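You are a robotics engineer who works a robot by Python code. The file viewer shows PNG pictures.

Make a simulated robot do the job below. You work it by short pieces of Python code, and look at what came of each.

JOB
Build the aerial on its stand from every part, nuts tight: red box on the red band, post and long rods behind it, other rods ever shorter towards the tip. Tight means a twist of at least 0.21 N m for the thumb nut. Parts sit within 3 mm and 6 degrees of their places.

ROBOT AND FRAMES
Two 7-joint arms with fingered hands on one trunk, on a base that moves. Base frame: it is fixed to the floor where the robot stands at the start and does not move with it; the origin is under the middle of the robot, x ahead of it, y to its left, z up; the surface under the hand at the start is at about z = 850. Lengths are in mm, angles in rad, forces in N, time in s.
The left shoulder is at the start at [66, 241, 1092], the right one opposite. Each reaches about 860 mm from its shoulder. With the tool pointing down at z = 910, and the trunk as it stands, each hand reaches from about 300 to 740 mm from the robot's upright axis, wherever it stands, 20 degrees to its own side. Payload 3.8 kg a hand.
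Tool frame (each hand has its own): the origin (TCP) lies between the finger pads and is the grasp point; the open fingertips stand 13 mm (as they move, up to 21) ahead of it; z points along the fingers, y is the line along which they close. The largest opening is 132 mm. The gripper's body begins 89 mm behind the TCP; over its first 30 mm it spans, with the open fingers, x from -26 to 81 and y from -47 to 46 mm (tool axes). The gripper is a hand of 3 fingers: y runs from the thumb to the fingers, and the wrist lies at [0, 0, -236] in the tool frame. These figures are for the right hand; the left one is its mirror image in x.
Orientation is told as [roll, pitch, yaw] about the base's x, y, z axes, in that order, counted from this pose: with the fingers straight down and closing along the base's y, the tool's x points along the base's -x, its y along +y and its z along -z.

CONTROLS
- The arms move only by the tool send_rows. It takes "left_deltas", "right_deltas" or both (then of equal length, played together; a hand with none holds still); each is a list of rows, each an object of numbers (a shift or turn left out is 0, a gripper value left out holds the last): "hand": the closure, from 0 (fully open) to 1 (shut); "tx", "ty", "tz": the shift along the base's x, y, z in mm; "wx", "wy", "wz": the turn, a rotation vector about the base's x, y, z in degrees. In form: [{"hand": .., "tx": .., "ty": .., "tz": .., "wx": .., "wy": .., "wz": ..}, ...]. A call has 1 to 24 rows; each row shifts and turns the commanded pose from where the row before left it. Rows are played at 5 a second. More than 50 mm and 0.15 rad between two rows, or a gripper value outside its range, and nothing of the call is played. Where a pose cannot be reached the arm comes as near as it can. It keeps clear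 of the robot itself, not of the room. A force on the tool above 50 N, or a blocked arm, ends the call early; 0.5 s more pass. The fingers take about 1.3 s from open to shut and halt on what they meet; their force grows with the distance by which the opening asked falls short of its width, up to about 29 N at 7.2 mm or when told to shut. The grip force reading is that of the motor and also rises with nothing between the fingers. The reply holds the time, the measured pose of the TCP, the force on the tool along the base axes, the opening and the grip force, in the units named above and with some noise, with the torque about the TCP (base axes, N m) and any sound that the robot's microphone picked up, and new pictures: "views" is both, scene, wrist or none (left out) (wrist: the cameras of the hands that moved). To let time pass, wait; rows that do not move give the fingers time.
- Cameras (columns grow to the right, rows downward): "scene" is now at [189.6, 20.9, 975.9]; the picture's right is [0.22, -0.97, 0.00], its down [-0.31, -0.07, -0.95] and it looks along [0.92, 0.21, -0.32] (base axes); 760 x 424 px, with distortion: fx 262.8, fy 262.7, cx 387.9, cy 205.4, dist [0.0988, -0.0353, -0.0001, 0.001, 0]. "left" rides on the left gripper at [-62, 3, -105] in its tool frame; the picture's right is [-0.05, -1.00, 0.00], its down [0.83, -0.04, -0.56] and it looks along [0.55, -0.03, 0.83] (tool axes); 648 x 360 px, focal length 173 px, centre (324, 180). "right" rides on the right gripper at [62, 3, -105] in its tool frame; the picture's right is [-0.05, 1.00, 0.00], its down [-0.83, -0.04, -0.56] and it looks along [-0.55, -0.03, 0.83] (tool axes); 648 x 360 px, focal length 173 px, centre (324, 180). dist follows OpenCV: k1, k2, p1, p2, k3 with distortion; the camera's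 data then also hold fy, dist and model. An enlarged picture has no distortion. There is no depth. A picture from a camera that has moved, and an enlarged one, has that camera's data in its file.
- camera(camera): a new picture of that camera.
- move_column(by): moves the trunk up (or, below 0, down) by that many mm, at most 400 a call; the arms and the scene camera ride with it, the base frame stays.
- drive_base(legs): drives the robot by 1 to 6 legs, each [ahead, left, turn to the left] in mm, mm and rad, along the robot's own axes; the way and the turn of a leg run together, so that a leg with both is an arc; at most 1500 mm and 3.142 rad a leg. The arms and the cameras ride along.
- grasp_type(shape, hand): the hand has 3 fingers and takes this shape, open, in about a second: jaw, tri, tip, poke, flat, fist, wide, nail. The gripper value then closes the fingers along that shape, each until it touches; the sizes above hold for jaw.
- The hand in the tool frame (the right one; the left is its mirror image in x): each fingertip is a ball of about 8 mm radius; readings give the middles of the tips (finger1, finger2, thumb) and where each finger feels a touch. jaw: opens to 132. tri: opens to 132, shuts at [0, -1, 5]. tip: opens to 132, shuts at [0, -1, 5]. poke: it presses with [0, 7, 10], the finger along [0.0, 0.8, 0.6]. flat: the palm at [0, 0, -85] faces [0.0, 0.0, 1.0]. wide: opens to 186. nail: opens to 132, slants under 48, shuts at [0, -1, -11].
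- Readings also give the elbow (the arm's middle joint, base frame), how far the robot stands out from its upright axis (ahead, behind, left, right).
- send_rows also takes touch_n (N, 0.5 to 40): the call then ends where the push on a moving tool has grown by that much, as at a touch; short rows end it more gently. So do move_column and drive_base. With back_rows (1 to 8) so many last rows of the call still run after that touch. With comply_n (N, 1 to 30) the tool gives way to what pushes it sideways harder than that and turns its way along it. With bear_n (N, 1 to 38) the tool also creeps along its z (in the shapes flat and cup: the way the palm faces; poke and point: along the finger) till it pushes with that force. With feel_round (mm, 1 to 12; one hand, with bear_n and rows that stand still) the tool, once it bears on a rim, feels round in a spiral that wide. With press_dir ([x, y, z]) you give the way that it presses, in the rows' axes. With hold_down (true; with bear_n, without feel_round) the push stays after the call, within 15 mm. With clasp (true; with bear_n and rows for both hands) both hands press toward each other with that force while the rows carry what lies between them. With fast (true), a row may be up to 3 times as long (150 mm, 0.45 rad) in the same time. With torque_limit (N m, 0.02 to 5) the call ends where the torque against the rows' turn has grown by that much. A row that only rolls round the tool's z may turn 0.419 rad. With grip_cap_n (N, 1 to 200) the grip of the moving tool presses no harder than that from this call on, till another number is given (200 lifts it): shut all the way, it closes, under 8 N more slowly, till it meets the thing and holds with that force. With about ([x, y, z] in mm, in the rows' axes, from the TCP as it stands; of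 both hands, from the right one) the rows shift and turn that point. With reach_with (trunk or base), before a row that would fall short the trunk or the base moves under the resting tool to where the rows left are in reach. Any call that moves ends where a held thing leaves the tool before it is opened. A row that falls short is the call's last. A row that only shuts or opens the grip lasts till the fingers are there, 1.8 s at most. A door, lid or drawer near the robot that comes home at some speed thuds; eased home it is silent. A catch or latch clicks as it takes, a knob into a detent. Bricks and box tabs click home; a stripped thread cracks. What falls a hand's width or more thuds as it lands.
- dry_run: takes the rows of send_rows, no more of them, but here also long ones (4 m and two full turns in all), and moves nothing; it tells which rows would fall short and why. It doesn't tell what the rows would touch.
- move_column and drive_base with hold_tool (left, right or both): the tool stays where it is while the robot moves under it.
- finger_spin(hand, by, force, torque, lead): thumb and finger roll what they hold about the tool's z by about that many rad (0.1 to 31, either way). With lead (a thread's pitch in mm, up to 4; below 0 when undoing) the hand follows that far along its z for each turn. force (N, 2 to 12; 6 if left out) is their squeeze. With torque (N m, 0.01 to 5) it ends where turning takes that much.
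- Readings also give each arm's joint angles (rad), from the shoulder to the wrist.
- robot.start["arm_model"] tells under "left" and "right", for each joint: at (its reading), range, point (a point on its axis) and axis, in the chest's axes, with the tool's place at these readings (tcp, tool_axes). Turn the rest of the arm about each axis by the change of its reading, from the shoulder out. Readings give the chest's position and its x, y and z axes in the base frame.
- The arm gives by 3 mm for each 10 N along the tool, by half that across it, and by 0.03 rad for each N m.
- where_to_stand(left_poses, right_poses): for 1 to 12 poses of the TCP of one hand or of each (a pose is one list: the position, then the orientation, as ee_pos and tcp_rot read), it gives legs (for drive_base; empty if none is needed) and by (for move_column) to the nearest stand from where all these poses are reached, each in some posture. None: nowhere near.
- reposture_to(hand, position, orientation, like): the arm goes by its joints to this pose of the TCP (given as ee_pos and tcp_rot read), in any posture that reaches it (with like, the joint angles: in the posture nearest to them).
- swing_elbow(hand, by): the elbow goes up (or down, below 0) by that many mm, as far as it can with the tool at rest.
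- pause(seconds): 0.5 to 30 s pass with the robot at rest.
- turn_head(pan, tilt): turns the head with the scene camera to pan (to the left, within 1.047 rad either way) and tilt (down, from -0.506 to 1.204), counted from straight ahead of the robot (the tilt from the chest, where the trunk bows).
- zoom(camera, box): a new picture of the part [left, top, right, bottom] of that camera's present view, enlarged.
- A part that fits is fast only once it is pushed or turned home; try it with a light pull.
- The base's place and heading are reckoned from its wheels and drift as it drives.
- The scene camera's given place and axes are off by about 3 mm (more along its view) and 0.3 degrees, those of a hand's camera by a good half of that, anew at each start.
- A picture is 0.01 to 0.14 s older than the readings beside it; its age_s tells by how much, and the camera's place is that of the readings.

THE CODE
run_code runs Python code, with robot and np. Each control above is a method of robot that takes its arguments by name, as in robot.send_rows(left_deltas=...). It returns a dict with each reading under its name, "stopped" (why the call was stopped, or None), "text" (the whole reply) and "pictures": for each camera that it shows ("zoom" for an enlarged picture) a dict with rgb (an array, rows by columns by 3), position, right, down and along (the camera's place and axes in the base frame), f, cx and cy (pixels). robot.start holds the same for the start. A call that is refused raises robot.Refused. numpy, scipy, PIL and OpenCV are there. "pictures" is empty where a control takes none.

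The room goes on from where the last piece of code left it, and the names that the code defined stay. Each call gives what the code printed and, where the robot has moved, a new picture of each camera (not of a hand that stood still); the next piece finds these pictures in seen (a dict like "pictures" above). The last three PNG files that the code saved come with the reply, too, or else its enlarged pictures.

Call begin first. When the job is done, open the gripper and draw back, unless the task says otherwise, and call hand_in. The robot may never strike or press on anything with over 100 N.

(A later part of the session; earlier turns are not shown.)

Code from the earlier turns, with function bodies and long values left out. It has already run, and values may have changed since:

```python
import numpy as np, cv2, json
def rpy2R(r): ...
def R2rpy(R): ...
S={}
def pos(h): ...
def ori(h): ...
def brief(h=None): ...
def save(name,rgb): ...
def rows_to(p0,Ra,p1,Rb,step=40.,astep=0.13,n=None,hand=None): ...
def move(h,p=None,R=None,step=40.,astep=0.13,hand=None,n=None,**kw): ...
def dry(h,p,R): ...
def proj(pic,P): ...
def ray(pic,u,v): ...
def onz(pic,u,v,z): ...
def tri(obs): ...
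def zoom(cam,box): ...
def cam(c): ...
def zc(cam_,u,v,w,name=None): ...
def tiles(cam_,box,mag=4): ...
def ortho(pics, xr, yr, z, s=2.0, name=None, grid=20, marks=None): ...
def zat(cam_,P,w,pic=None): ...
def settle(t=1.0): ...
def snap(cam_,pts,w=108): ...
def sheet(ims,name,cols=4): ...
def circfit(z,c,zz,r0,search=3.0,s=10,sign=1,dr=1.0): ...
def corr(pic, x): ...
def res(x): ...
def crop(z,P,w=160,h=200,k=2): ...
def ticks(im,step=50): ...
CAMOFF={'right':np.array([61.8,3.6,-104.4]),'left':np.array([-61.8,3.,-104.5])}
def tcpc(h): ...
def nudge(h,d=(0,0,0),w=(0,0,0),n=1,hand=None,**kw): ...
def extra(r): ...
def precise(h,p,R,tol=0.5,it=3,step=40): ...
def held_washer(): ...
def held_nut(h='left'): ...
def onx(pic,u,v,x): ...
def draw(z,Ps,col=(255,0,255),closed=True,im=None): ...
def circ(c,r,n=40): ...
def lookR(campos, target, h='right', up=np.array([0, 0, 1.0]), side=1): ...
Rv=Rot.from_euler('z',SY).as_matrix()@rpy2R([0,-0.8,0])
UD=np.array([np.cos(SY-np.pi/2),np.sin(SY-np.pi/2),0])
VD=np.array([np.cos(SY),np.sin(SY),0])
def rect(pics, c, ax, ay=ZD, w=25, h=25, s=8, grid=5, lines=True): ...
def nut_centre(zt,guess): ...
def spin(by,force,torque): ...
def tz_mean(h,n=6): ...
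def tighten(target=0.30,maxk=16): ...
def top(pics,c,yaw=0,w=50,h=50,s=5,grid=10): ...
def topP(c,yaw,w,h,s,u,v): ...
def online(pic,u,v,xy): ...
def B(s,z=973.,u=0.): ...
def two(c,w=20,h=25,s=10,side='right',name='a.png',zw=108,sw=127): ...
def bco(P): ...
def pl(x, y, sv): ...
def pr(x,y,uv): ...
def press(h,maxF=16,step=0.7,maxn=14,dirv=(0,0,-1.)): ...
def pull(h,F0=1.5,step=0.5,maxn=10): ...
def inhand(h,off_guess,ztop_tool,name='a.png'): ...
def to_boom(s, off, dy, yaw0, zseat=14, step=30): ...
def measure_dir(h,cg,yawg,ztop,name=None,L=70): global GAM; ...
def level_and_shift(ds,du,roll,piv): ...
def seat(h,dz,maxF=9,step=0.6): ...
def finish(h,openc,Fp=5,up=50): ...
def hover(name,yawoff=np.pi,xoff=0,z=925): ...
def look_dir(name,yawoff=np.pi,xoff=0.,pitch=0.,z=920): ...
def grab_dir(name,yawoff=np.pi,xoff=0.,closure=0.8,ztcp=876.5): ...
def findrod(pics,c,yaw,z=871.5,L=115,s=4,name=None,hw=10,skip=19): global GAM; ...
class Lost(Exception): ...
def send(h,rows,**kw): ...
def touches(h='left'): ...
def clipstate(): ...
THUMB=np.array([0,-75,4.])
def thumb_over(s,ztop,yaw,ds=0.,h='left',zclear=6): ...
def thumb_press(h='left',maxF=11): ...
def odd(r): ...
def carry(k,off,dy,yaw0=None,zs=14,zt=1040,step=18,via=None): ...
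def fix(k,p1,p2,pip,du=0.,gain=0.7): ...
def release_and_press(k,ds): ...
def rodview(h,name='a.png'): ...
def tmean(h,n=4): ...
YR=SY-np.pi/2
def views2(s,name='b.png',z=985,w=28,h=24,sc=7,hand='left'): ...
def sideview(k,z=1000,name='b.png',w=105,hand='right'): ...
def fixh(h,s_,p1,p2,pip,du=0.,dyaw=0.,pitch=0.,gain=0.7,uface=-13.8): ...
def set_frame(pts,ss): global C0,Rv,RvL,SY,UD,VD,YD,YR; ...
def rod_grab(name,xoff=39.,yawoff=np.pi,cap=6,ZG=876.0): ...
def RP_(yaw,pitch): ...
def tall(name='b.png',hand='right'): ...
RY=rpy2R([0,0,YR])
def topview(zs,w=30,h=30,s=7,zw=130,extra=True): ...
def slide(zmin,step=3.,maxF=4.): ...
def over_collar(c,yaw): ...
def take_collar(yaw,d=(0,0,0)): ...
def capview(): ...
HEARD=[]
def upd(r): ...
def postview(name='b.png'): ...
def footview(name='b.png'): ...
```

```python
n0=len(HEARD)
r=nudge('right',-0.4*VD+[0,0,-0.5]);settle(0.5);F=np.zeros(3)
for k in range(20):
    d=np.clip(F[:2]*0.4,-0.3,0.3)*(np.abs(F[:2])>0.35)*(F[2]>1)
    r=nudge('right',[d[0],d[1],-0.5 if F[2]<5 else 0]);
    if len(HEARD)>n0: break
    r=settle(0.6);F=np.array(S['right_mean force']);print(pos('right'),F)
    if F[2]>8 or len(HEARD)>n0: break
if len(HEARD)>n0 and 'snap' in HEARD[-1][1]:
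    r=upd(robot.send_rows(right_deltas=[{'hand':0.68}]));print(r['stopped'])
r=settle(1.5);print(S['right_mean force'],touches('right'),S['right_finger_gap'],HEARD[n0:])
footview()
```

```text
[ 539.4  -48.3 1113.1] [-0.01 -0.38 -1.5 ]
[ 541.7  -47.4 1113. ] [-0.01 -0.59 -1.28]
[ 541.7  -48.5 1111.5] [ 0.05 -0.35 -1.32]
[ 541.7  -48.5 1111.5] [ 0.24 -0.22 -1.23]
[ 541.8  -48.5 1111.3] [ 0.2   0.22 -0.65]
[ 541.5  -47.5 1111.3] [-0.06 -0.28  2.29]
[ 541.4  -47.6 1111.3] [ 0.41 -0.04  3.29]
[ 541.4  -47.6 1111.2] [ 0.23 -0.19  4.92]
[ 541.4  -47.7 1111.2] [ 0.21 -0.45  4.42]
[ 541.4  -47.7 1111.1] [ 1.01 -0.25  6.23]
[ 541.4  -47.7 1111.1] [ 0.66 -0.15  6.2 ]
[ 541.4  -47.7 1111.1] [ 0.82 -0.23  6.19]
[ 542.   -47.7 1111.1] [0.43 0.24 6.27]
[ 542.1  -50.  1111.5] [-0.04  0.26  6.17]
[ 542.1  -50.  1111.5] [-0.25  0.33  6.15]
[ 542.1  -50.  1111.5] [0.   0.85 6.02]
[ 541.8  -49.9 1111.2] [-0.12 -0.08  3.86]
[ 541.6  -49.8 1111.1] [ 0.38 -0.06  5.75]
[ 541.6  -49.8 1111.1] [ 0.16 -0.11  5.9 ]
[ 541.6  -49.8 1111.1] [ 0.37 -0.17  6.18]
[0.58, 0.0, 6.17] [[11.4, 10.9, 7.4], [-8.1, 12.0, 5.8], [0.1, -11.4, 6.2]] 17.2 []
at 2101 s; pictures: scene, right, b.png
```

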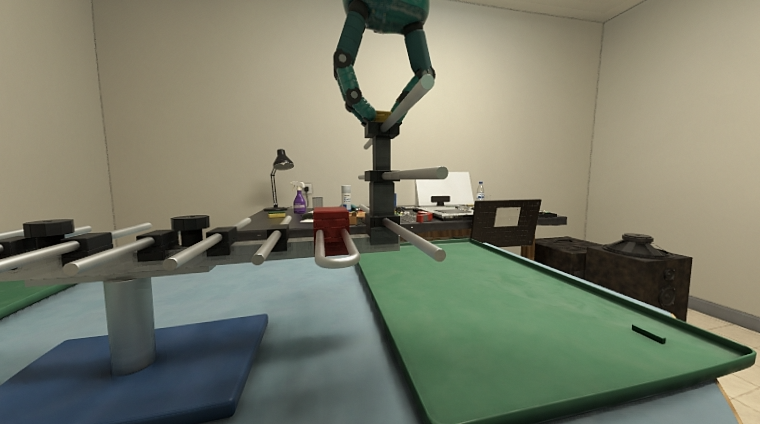

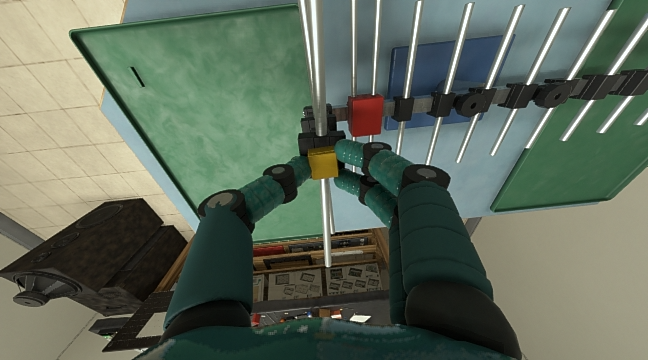

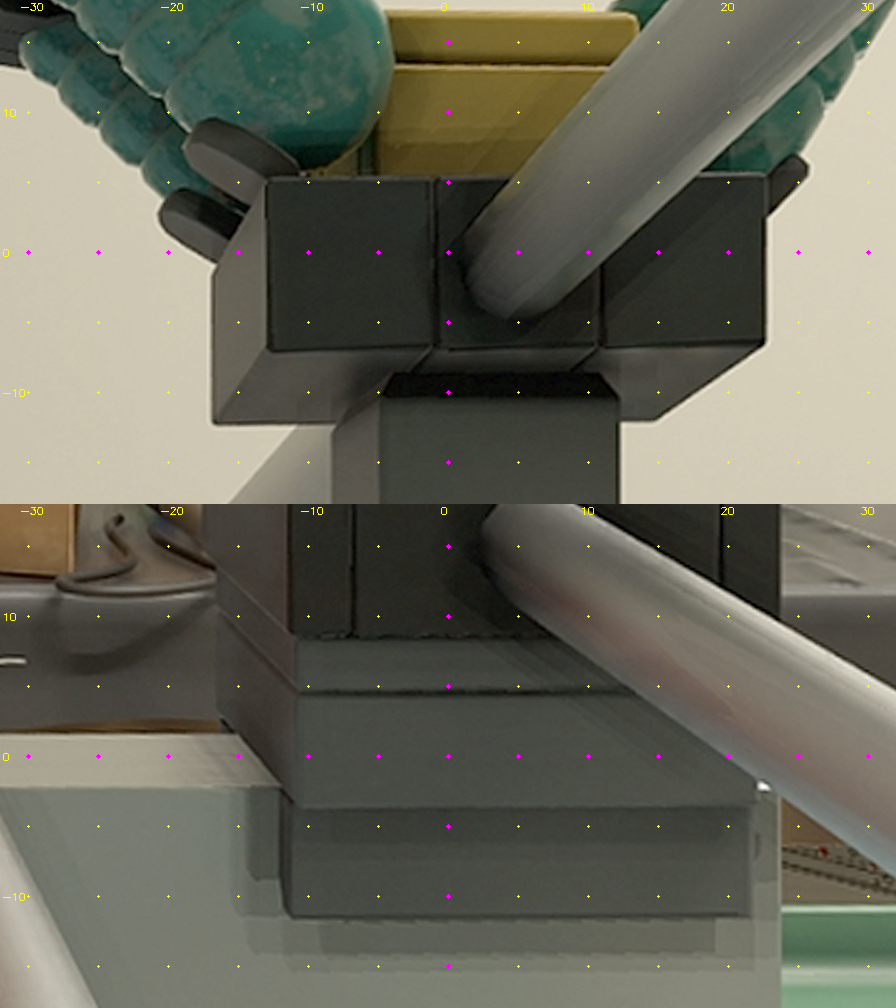

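```python
n0=len(HEARD);F=np.array(S['right_mean force'])
for k in range(12):
    d=np.clip(F[:2]*0.3,-0.25,0.25)*(np.abs(F[:2])>0.5)
    r=nudge('right',[d[0],d[1],-0.5]);
    if len(HEARD)>n0: break
    r=settle(0.6);F=np.array(S['right_mean force']);print(pos('right'),F)
    if F[2]>10 or len(HEARD)>n0: break
if len(HEARD)>n0 and 'snap' in HEARD[-1][1]:
    r=upd(robot.send_rows(right_deltas=[{'hand':0.68}]));print(r['stopped'])
r=settle(1.5);print(S['right_mean force'],touches('right'),S['right_finger_gap'],HEARD[n0:])
footview()
```

```text
[ 542.   -49.8 1111.1] [0.05 0.28 5.63]
[ 542.   -49.6 1111. ] [ 0.12 -0.4   8.09]
[ 542.   -49.6 1111. ] [-0.18 -0.54  7.81]
[ 542.6  -49.5 1111.4] [-0.3  -0.3   9.75]
[ 542.6  -49.4 1111.5] [-0.34 -0.62  9.72]
[ 542.6  -49.4 1111.4] [-0.63 -1.31 11.95]
[-0.66, -0.74, 11.5] [[11.8, 12.3, 8.9], [-8.3, 12.4, 7.0], [-0.8, -12.6, 7.9]] 17.4 []
at 2108 s; pictures: scene, b.png
```

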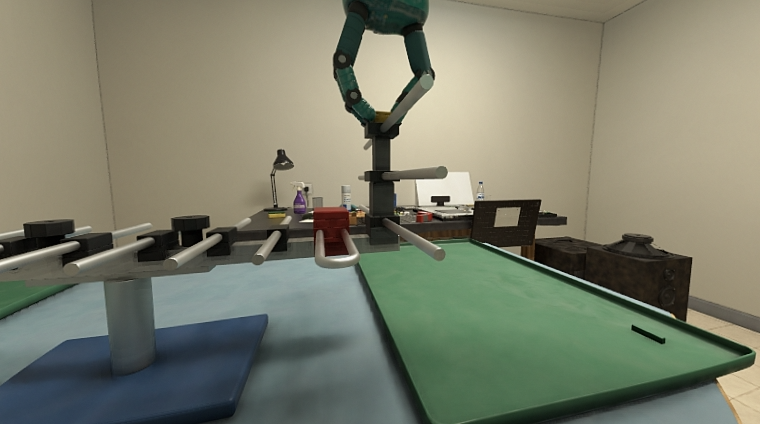

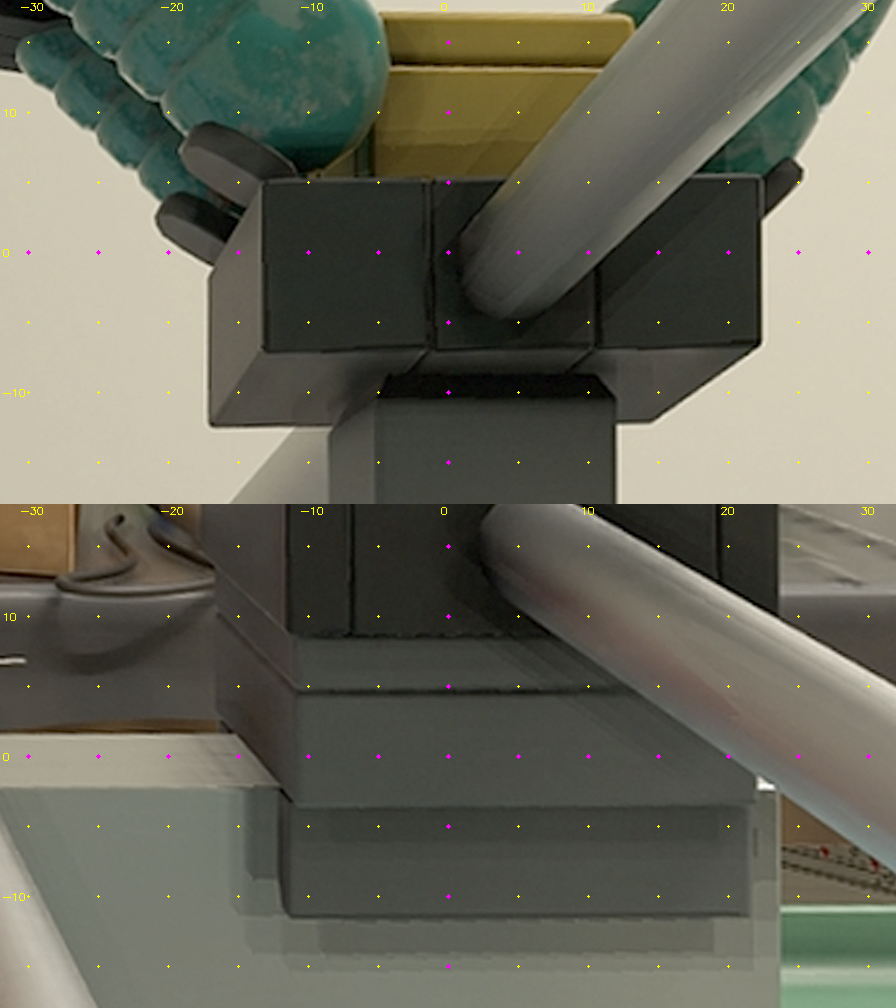

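```python
n0=len(HEARD)
for k in range(14):
    r=nudge('right',[0,0,0.8]);
    if len(HEARD)>n0: break
    r=settle(0.5);F=np.array(S['right_mean force']);print(pos('right'),F)
    if F[2]<1.5 or len(HEARD)>n0: break
r=upd(robot.send_rows(right_deltas=[{'hand':0.62}]));print(r['stopped']);settle(0.8);print(S['right_mean force'])
r=nudge('right',[0,0,45],n=5)
print(Rv,R2rpy(Rv))
r=move('right',B(-400,1150),RY,step=25)
for P in (B(-345,1030),B(-330,1010)): print(dry('right',P,Rv).split('\n')[0],P+Rv@CAMOFF['right'])
footview()
```

```text
[ 542.7  -49.4 1111.4] [-1.   -0.64  9.8 ]
[ 542.3  -49.4 1111.5] [-0.12 -0.91  7.88]
[ 542.7  -49.4 1111.5] [-0.46 -0.43  5.37]
[ 542.4  -49.3 1111.5] [-0.07 -1.04  5.58]
[ 542.9  -49.7 1111.7] [-0.4   0.18  2.24]
[ 542.6  -49.7 1111.7] [ 0.09 -0.01  2.5 ]
[ 541.9  -49.3 1111.7] [ 0.21 -0.2   1.12]
None
[0.17, 0.1, 0.04]
[[ 0.08 -0.99 -0.09]
 [-0.69 -0.12  0.71]
 [-0.72  0.   -0.7 ]] [ 0.   -0.8   1.69]
every row is in reach [ 563.6  -276.01 1058.4 ]
every row is in reach [ 561.8  -261.12 1038.4 ]
at 2120 s; pictures: scene, right, b.png
```

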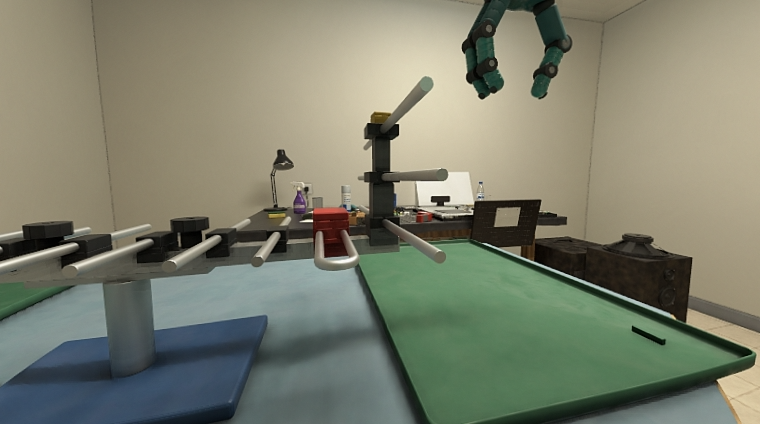

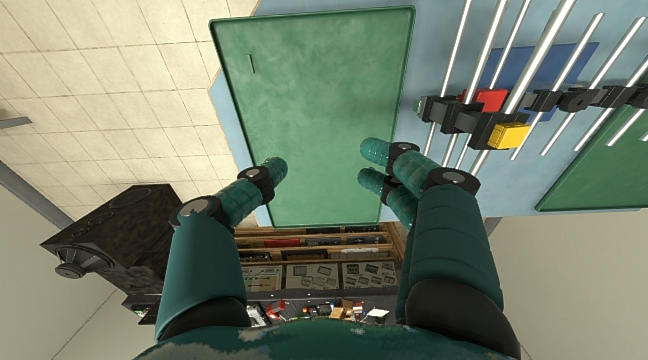

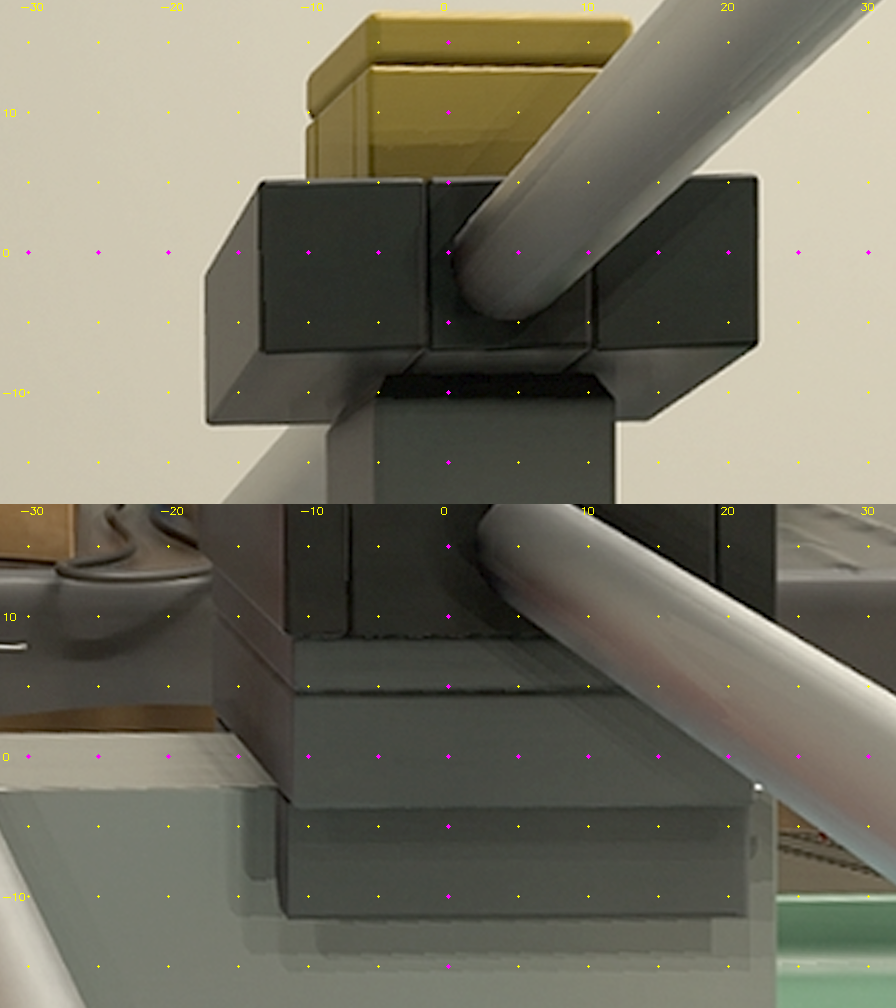

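```python
send('right',[{'hand':0.2}])
r=move('right',B(-400,1080),Rv,step=25,astep=0.12)
r=move('right',B(-320,965,3.6),Rv,step=20);settle(0.8)
p=cam('right');print(p['position'],bco(p['position']))
def rearview(name='b.png'):
    a=zat('right',B(-251,976),108);b=zat('right',B(-245,1095),108)
    sheet([rect(b,B(-245,1098),UD,w=28,h=18,s=15),rect(a,B(-251,976),UD,w=28,h=22,s=15)],name,1)
rearview()
```

```text
[ 566.4 -248.9  997.6] [   2.43 -436.37   24.6 ]
at 2128 s; pictures: scene, right, b.png
```

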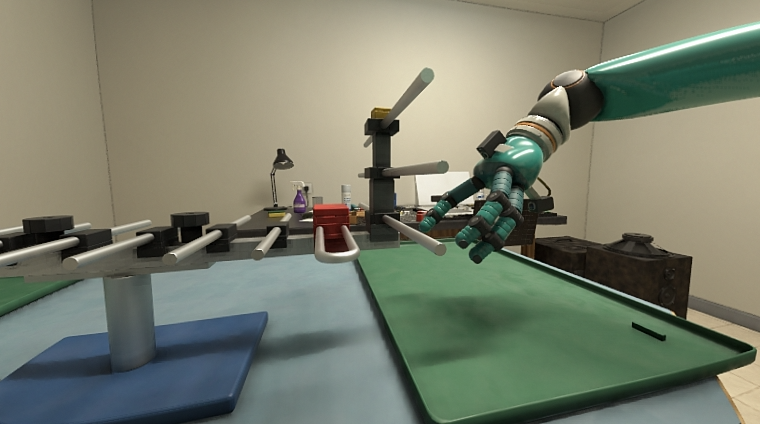

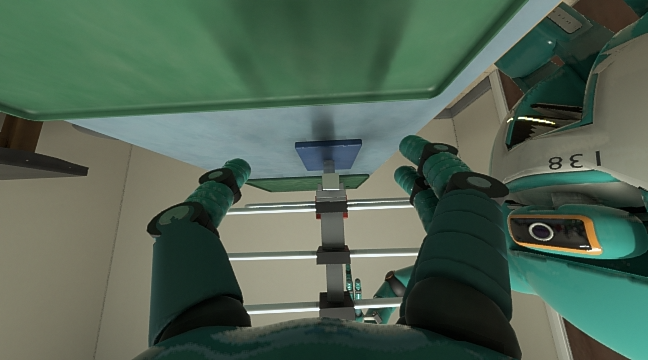

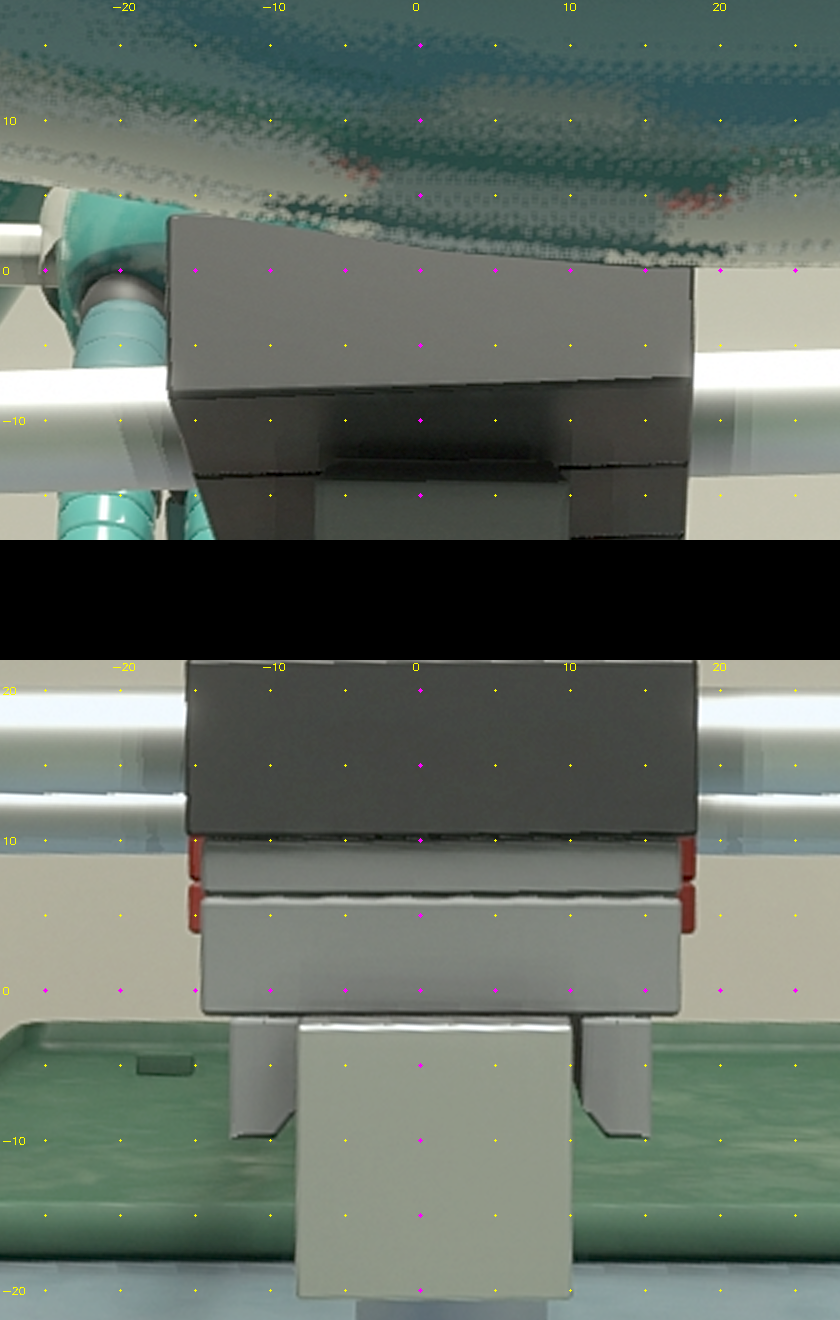

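```python
r=move('right',B(-400,1080),Rv,step=25)
r=move('right',B(-400,1165),RY,step=25,astep=0.12)
send('right',[{'hand':0.0}])
tg=np.array([540.8,-49.6,1110.5+8.5+6])-RY@THUMB
move('right',tg+[0,0,35],RY,step=25)
precise('right',tg+[0,0,10],RY,it=1,step=10);precise('right',tg,RY,it=1,step=5)
def thumbview():
    c=B(-235,1112);pA=snap('right',[c],130)[0];sA=zat('scene',c,110)
    print(tcpc('right'),tcpc('right')+ori('right')@THUMB)
    sheet([top(pA,B(-235,1110.5),YR,w=25,h=25,s=9,grid=5),rect(sA,B(-235,1115),-VD,w=28,h=25,s=9)],'a.png',2)
thumbview()
```

```text
[ 532.12   24.63 1128.3 ] [ 540.5  -49.9 1124.3]
at 2142 s; pictures: scene, right, a.png
```

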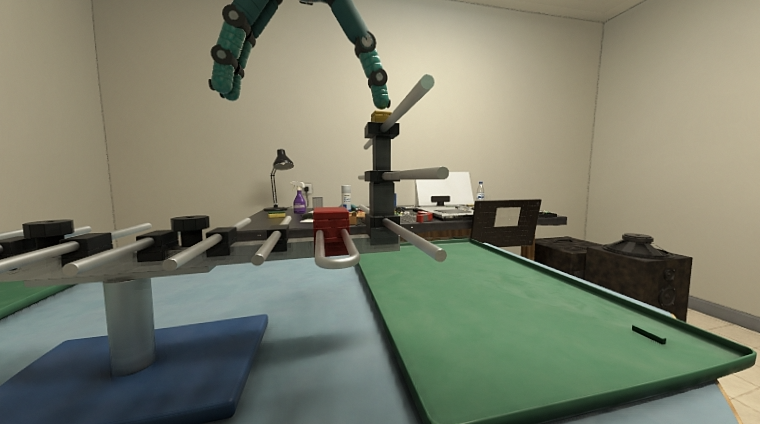

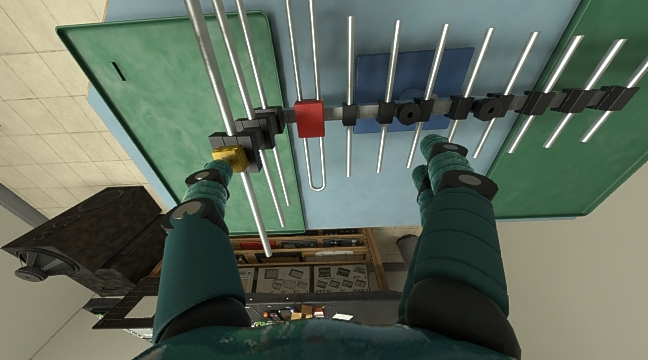

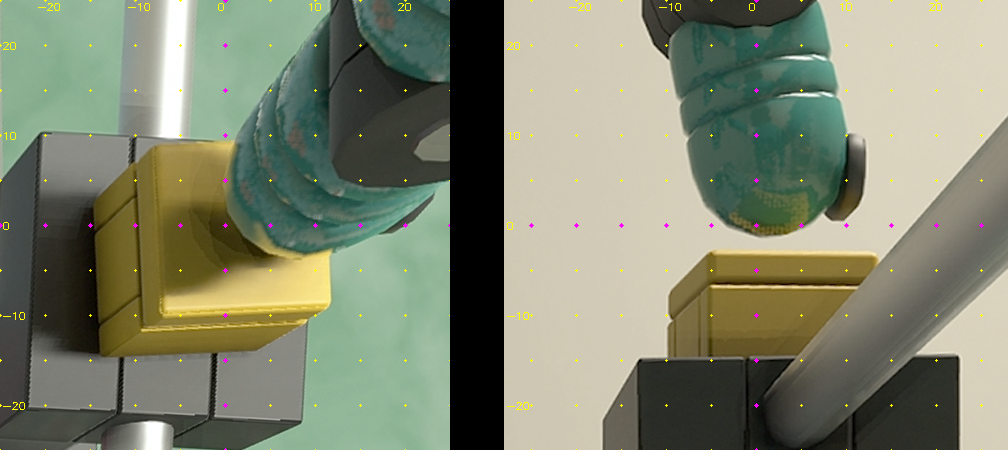

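```python
n0=len(HEARD)
r=nudge('right',[0,0,-8],n=10,touch_n=1.5)
for k in range(18):
    if len(HEARD)>n0: break
    r=settle(0.5);F=np.array(S['right_mean force']);print(pos('right'),F)
    if F[2]>10 or len(HEARD)>n0: break
    r=nudge('right',[0,0,-0.7])
print(S['right_contact_force'])
r=nudge('right',[0,0,10],n=1);settle(1.0);print(HEARD[n0:],S['right_mean force'])
footview()
```

```text
STOPPED: stopped in row 10 (right hand): the force on the tool changed by as much as was asked; the commanded pose now 
[ 530.9   25.6 1123.9] [0.03 0.44 0.88]
[ 530.8   25.7 1123.1] [-0.09  0.33  1.08]
[ 530.5   25.9 1123.1] [-0.16  0.05  2.31]
[ 532.2   24.7 1120.8] [-0.13  0.51  3.89]
[ 531.9   24.7 1121. ] [-0.03  0.68  4.68]
[ 531.8   24.7 1120.9] [0.46 0.43 4.74]
[ 530.8   25.7 1122.1] [-0.01  0.94  5.94]
[ 531.6   24.9 1121.3] [-0.57  0.97  6.35]
[ 531.6   24.8 1120.2] [0.17 0.45 7.32]
[ 531.5   24.7 1120.2] [0.13 0.71 8.45]
[ 531.5   24.7 1120.3] [-0.02  0.81  8.67]
[ 531.1   24.8 1119.9] [0.36 0.73 9.96]
[ 530.6   25.3 1120.6] [-0.18  0.2  10.29]
[-0.3, 0.4, 9.8]
[] [-0.36, 0.1, 0.53]
at 2158 s; pictures: scene, right, b.png
```

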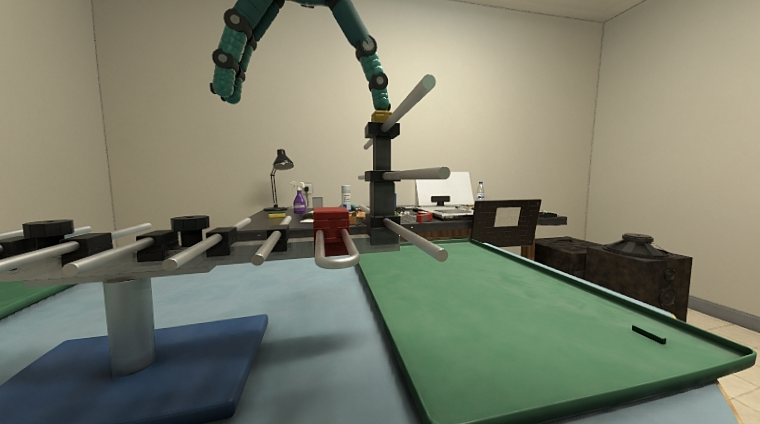

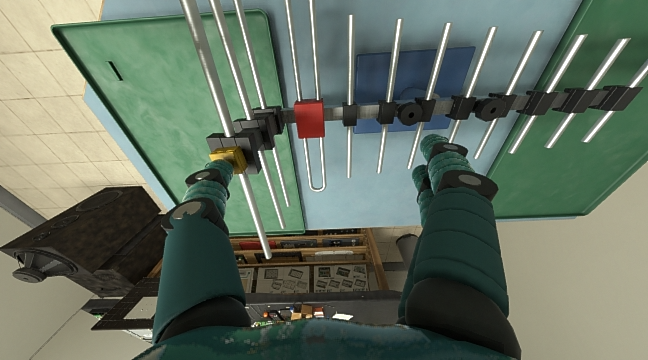

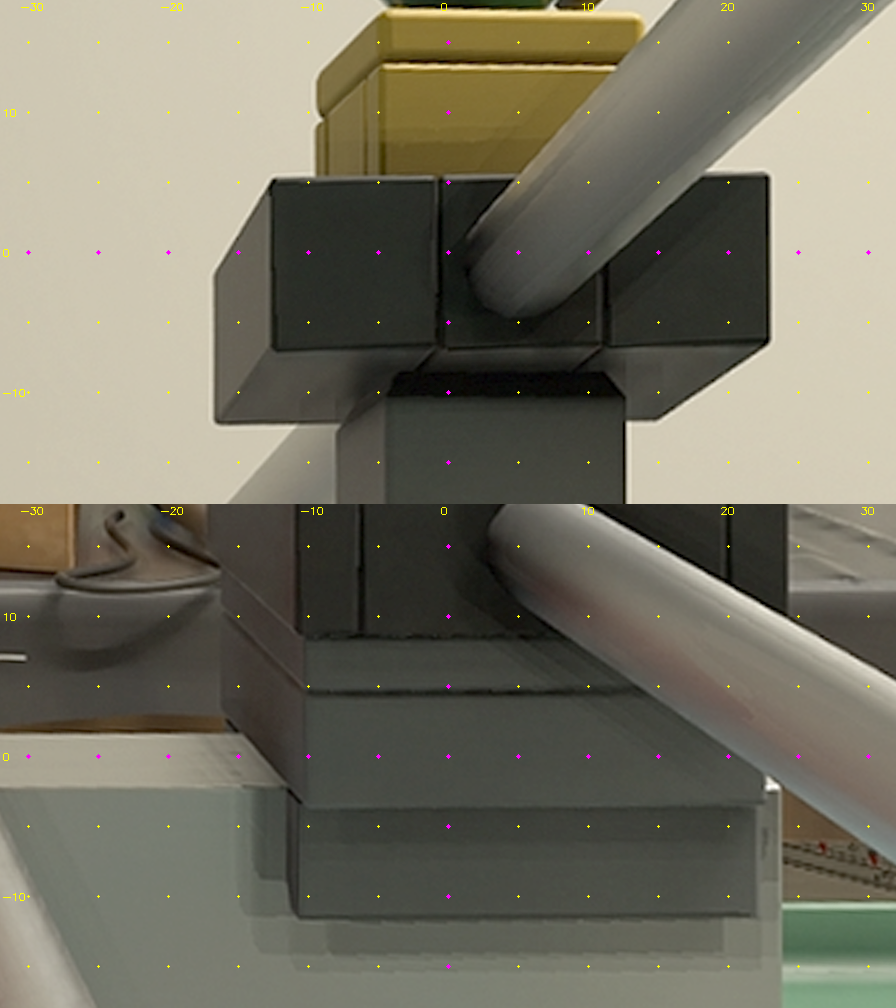

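```python
def basepic(): return zat('scene',B(60,870,-70),250)['rgb'].astype(np.float32).mean(2)
def shift(a,b):
    (dx,dy),q=cv2.phaseCorrelate(a,b);return round(dx,2),round(dy,2)
n0=len(HEARD)
r=nudge('right',[0,0,-8],n=8,touch_n=5)
for k in range(18):
    if len(HEARD)>n0: break
    r=settle(0.5);F=np.array(S['right_mean force']);print(pos('right'),F)
    if F[2]>13.5 or len(HEARD)>n0: break
    r=nudge('right',[0,0,-1.0])
print(S['right_contact_force'])
if len(HEARD)>n0: r=nudge('right',[0,0,16],n=1);settle(1.0)
print(HEARD[n0:],S['right_mean force'])
footview()
```

```text
STOPPED: stopped in row 8 (right hand): the force on the tool changed by as much as was asked; the commanded pose now l
[ 531.1   25.3 1122.5] [ 0.35 -0.07  3.25]
[ 530.4   25.5 1121.5] [ 0.24 -0.09  3.18]
[ 530.4   25.3 1121.2] [0.09 0.28 4.19]
[ 529.7   25.6 1122.1] [0.1  0.47 6.58]
[ 530.2   25.3 1121.4] [-0.1   0.31  7.34]
[ 530.6   24.7 1120.4] [0.47 0.79 8.21]
[ 530.8   24.5 1120.2] [-0.07  0.87 10.27]
[ 531.1   23.9 1119.4] [ 0.41  0.62 12.09]
[ 531.4   24.6 1119.2] [ 0.87  0.86 12.19]
[ 530.7   25.9 1119.3] [ 0.11  0.6  14.29]
[0.9, 0.6, 13.6]
[] [0.11, 0.6, 14.29]
at 2169 s; pictures: scene, right, b.png
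```

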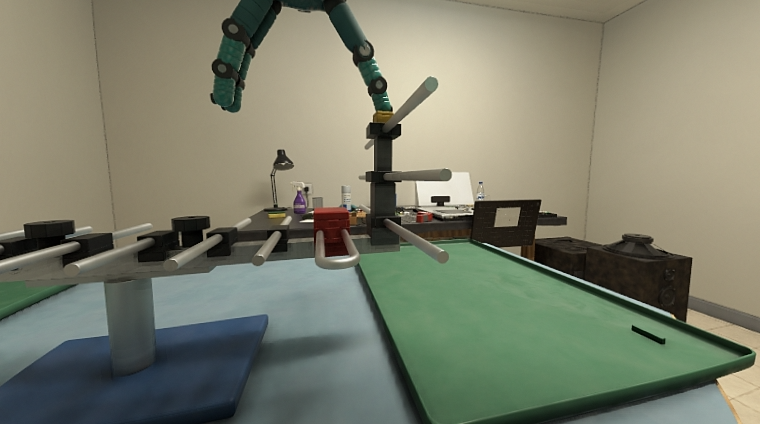

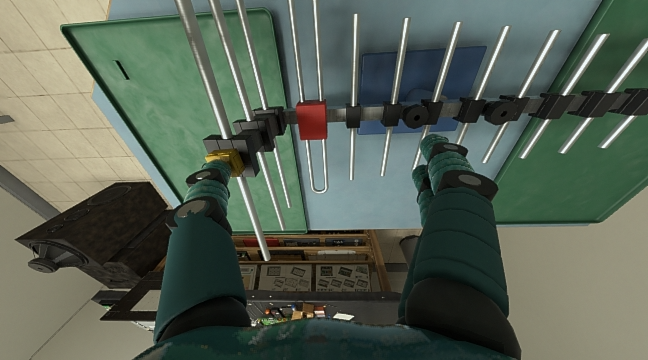

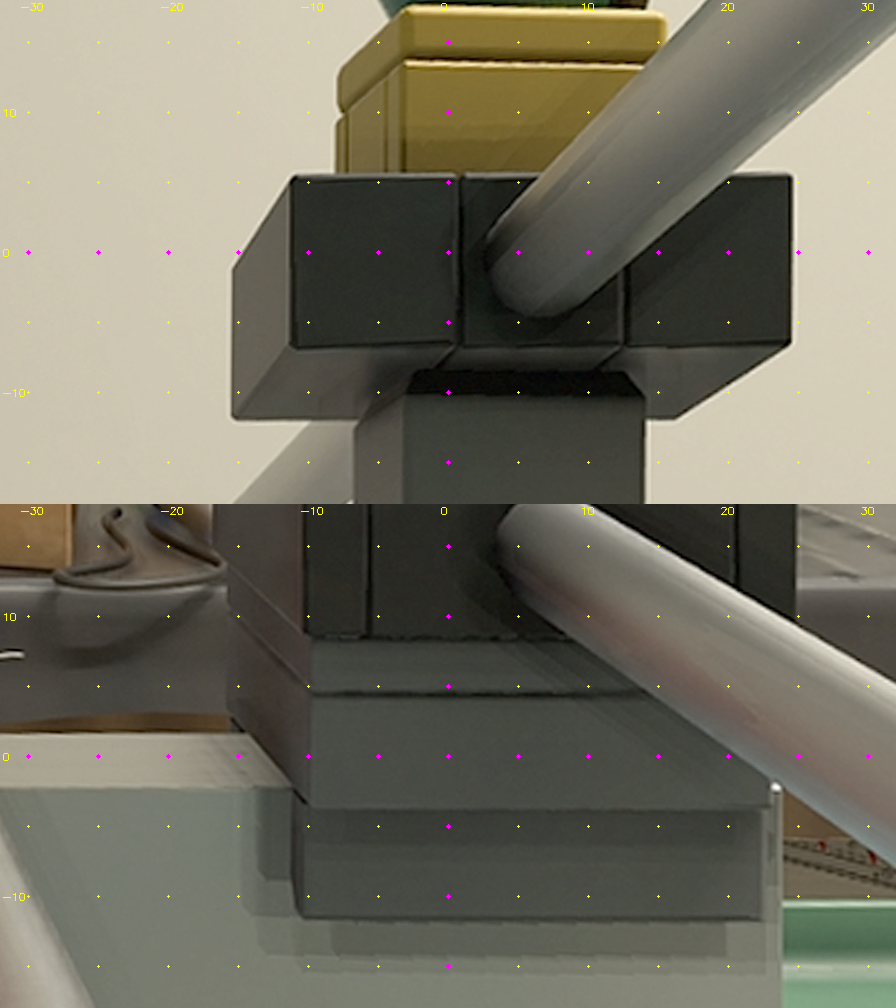

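```python
n0=len(HEARD)
def step_(d):
    r=nudge('right',d)
    if len(HEARD)>n0: return True
    r=settle(0.5);print(np.round(d,1),pos('right'),S['right_mean force'])
    return len(HEARD)>n0
seq=[[0,0,2]]*3+[0.6*VD]*3+[-0.6*UD]*3+[0.6*UD]*6+[-0.6*UD]*3
for d in seq:
    if step_(np.array(d,float)): break
    F=np.array(S['right_mean force'])
    if np.hypot(F[0],F[1])>2.2: print('side force');break
if len(HEARD)>n0: r=nudge('right',[0,0,12],n=1);settle(1.0)
print(HEARD[n0:],S['right_mean force'])
footview()
```

```text
[0. 0. 2.] [ 530.4   24.6 1120.7] [0.55, -0.18, 12.18]
[0. 0. 2.] [ 531.6   24.5 1121.7] [0.04, 0.16, 9.1]
[0. 0. 2.] [ 530.6   24.8 1122.1] [0.08, -0.77, 5.35]
[-0.1  0.6  0. ] [ 530.6   24.8 1121.9] [-0.18, 0.03, 5.23]
[-0.1  0.6  0. ] [ 531.9   24.2 1122.4] [0.46, 0.01, 5.2]
[-0.1  0.6  0. ] [ 530.3   26.2 1120.9] [-0.09, -0.78, 5.27]
[-0.6 -0.1 -0. ] [ 530.3   26.2 1120.8] [-0.01, -0.17, 5.78]
[-0.6 -0.1 -0. ] [ 528.5   25.6 1120. ] [0.41, -0.43, 6.57]
[-0.6 -0.1 -0. ] [ 528.2   25.3 1120.3] [0.55, -0.18, 6.06]
[0.6 0.1 0. ] [ 528.2   25.3 1120.3] [0.68, -0.84, 6.43]
[0.6 0.1 0. ] [ 529.    25.4 1120.2] [0.21, -0.31, 6.79]
[0.6 0.1 0. ] [ 531.1   27.9 1120.2] [-0.18, -0.76, 6.82]
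[0.6 0.1 0. ] [ 531.6   28.1 1120.1] [-0.11, -0.79, 7.07]
[0.6 0.1 0. ] [ 531.4   27.9 1121.5] [0.06, -0.84, 6.14]
[0.6 0.1 0. ] [ 531.7   28.1 1121.3] [-0.33, -0.64, 6.43]
[-0.6 -0.1 -0. ] [ 531.8   27.5 1120.9] [-0.62, -0.66, 5.83]
[-0.6 -0.1 -0. ] [ 531.3   27.8 1121.4] [-0.13, -0.43, 5.76]
[-0.6 -0.1 -0. ] [ 530.4   27.1 1120.7] [-0.19, -1.0, 6.68]
[] [-0.19, -1.0, 6.68]
at 2187 s; pictures: scene, b.png
```

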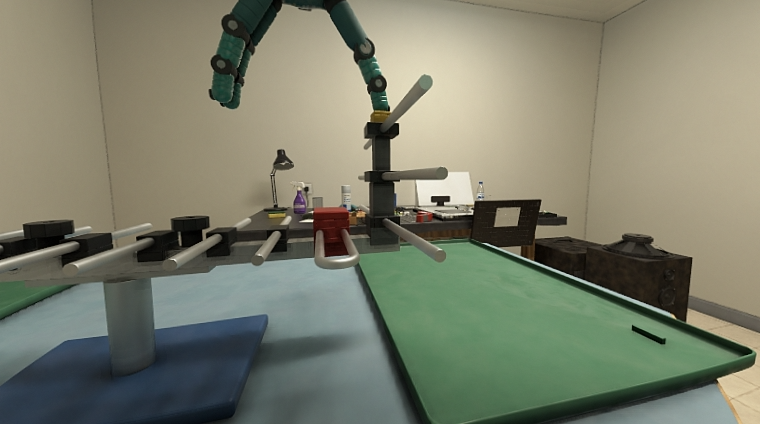

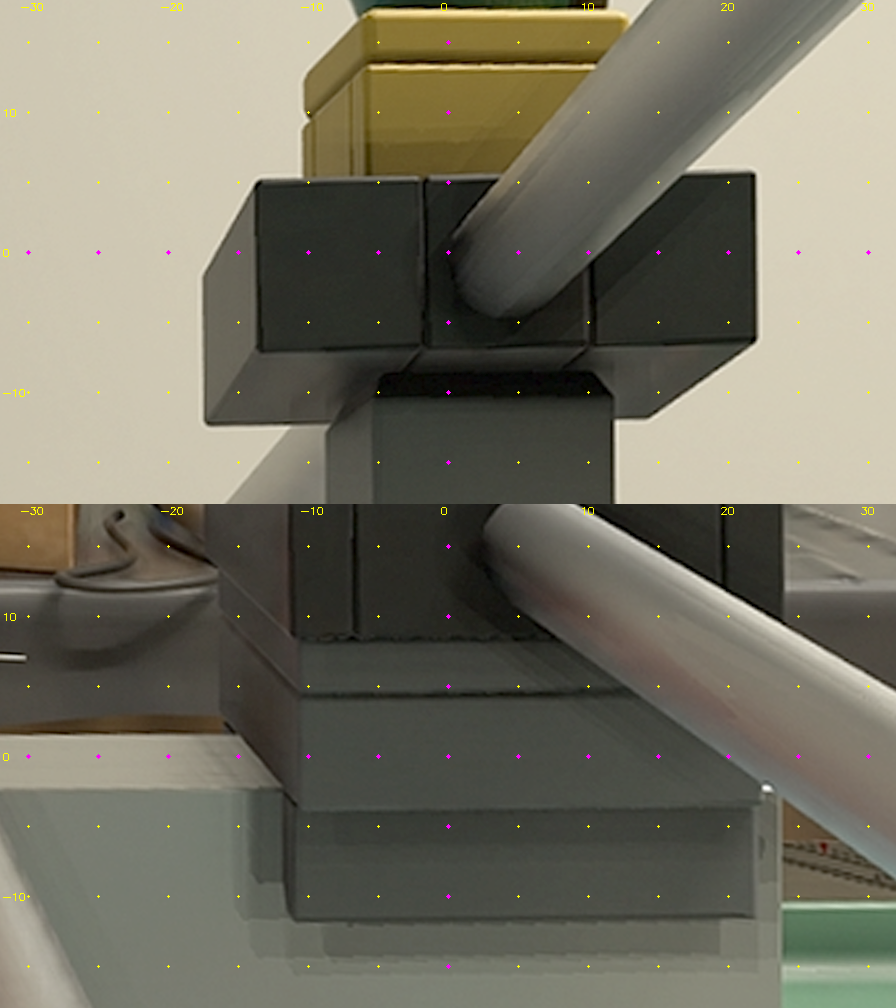

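```python
r=nudge('right',-1.0*VD);settle(0.5)
r=nudge('right',[0,0,14],n=4);r=nudge('right',[0,0,25],n=2)
move('right',[540.8,-49.4,1160],RY,step=15)
send('right',[{'hand':0.64}])
precise('right',[540.8,-49.4,1125],RY,it=2,step=10)
r=nudge('right',[0,0,-17],n=6,touch_n=1.5);settle(0.6)
def collarview():
    t=tcpc('right');c=np.array([t[0],t[1],1098.3]);pA=snap('right',[c],190)[0];sA=zat('scene',B(-235,1100),150);print(t,S['right_mean force'],R2rpy(ori('right')))
    sheet([top(pA,c,YR,w=34,h=28,s=7,grid=5),rect(sA,B(-235,1100),-VD,w=40,h=28,s=7)],'a.png',2)
collarview()
```

```text
[ 539.81  -50.95 1109.06] [-0.4, 0.32, 0.03] [ 0.   -0.    0.11]
at 2201 s; pictures: scene, right, a.png
```

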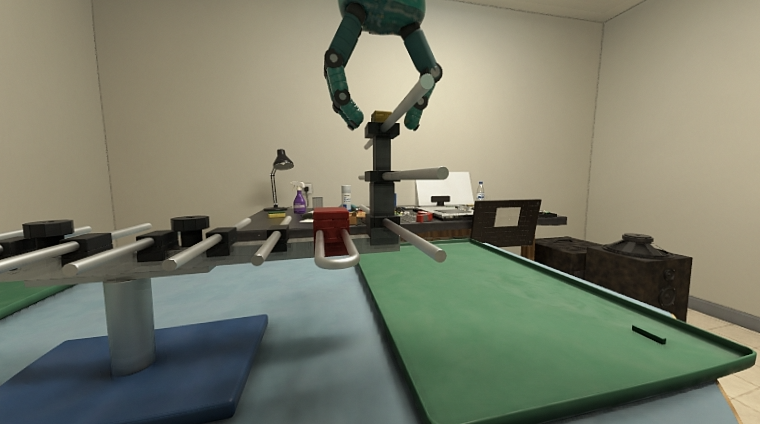

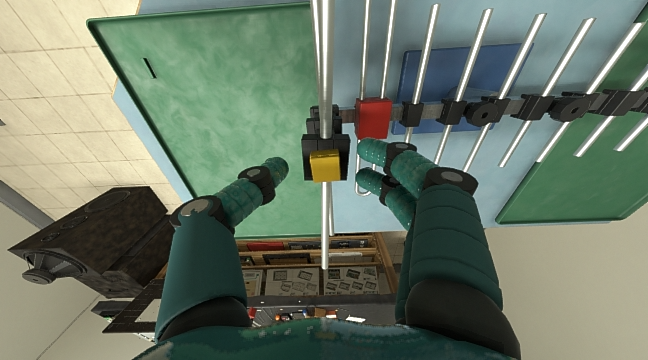

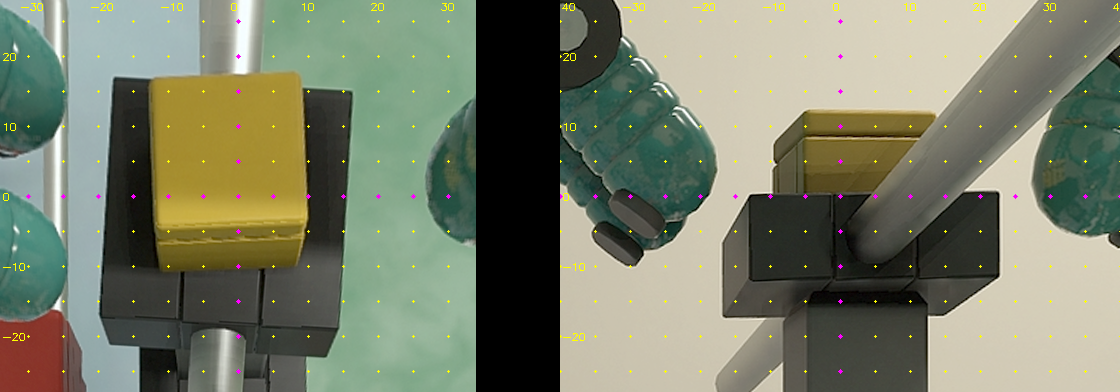

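```python
n0=len(HEARD)
r=nudge('right',1.6*VD-1.0*UD+[0,0,-11.5],n=6,touch_n=1.5);settle(0.6);print(tcpc('right'))
r=send('right',[{'hand':0.71}]);settle(0.5)
r=send('right',[{'hand':1.0}],grip_cap_n=7);settle(1.0)
print(S['right_finger_gap'],S['right_finger_force'],touches('right'),S['right_mean force'],tcpc('right'))
z0=tcpc('right')[2]
for k in range(10):
    r=nudge('right',[0,0,0.6]);r=settle(0.6);F=np.array(S['right_mean force']);t=tcpc('right');print(t,F)
    if F[2]<-2.4 or t[2]>z0+3 or len(HEARD)>n0: break
footview()
```

```text
[ 538.82  -50.68 1098.02]
30.8 7.2 [[12.2, 17.2, 4.9], [-11.3, 16.6, 4.4], [0.1, -16.8, 3.5]] [0.05, 0.32, 0.33] [ 538.84  -50.79 1098.25]
[ 538.94  -50.69 1100.75] [ 0.01 -0.14 -1.26]
[ 538.84  -48.99 1099.75] [ 0.12  0.35 -1.4 ]
[ 537.94  -49.31 1100.33] [ 0.39  0.01 -1.5 ]
[ 538.04  -49.39 1100.75] [-0.28  0.11 -1.39]
[ 538.14  -49.81 1101.63] [ 0.24  0.18 -1.25]
at 2213 s; pictures: scene, right, b.png
```

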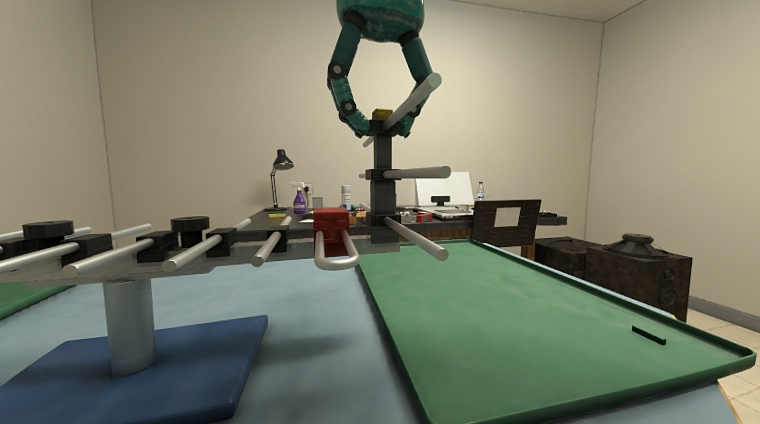

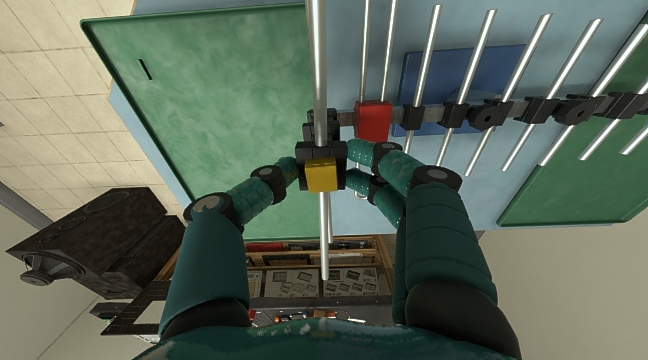

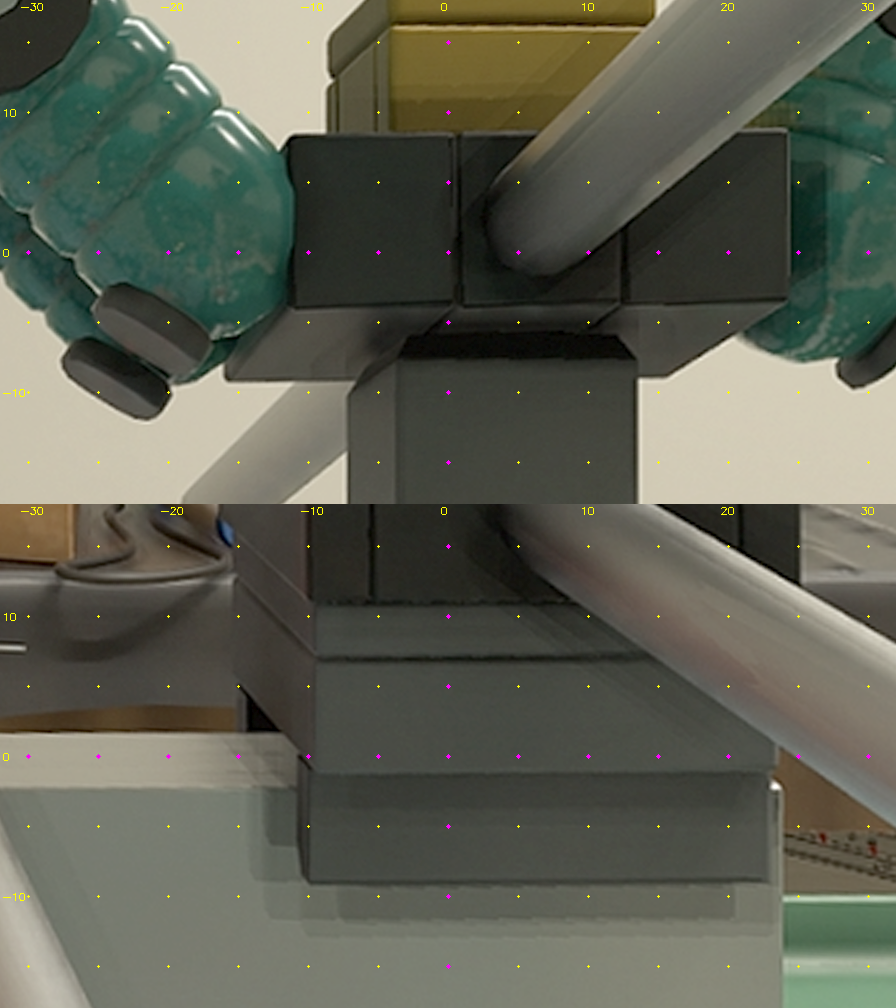

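```python
n0=len(HEARD)
r=nudge('right',0.6*VD+[0,0,3.0],n=4);settle(1.5);print(tcpc('right'),S['right_mean force'])
footview('a.png')
F=np.zeros(3)
r=nudge('right',[0,0,-6.5],n=8,touch_n=2.5)
for k in range(14):
    if len(HEARD)>n0: break
    r=settle(0.6);F=np.array(S['right_mean force']);print(pos('right'),F)
    if F[2]>8 or len(HEARD)>n0: break
    d=np.clip(F[:2]*0.3,-0.25,0.25)*(np.abs(F[:2])>0.5)*(F[2]>1)
    r=nudge('right',[d[0],d[1],-0.6])
if len(HEARD)>n0 and 'snap' in HEARD[-1][1]:
    r=upd(robot.send_rows(right_deltas=[{'hand':0.62}]));print(r['stopped'])
r=settle(1.5);print(S['right_mean force'],touches('right'),S['right_finger_gap'],HEARD[n0:])
footview()
```

```text
[ 537.94  -49.91 1103.23] [-0.36, 0.02, -1.26]
STOPPED: stopped in row 8 (right hand): the force on the tool changed by as much as was asked; the commanded pose now l
[ 539.5  -47.7 1096.3] [0.04 0.38 1.1 ]
[ 539.5  -47.7 1096.4] [0.01 0.38 1.37]
[ 539.4  -47.6 1096.1] [0.06 0.32 2.25]
[ 539.4  -47.6 1096.1] [0.27 0.29 2.6 ]
  **  2222.4 heard: snap
None
[0.14, -0.06, 0.2] None 49.0 [(2222.4, 'heard: snap')]
at 2226 s; pictures: scene, right, a.png, b.png
```

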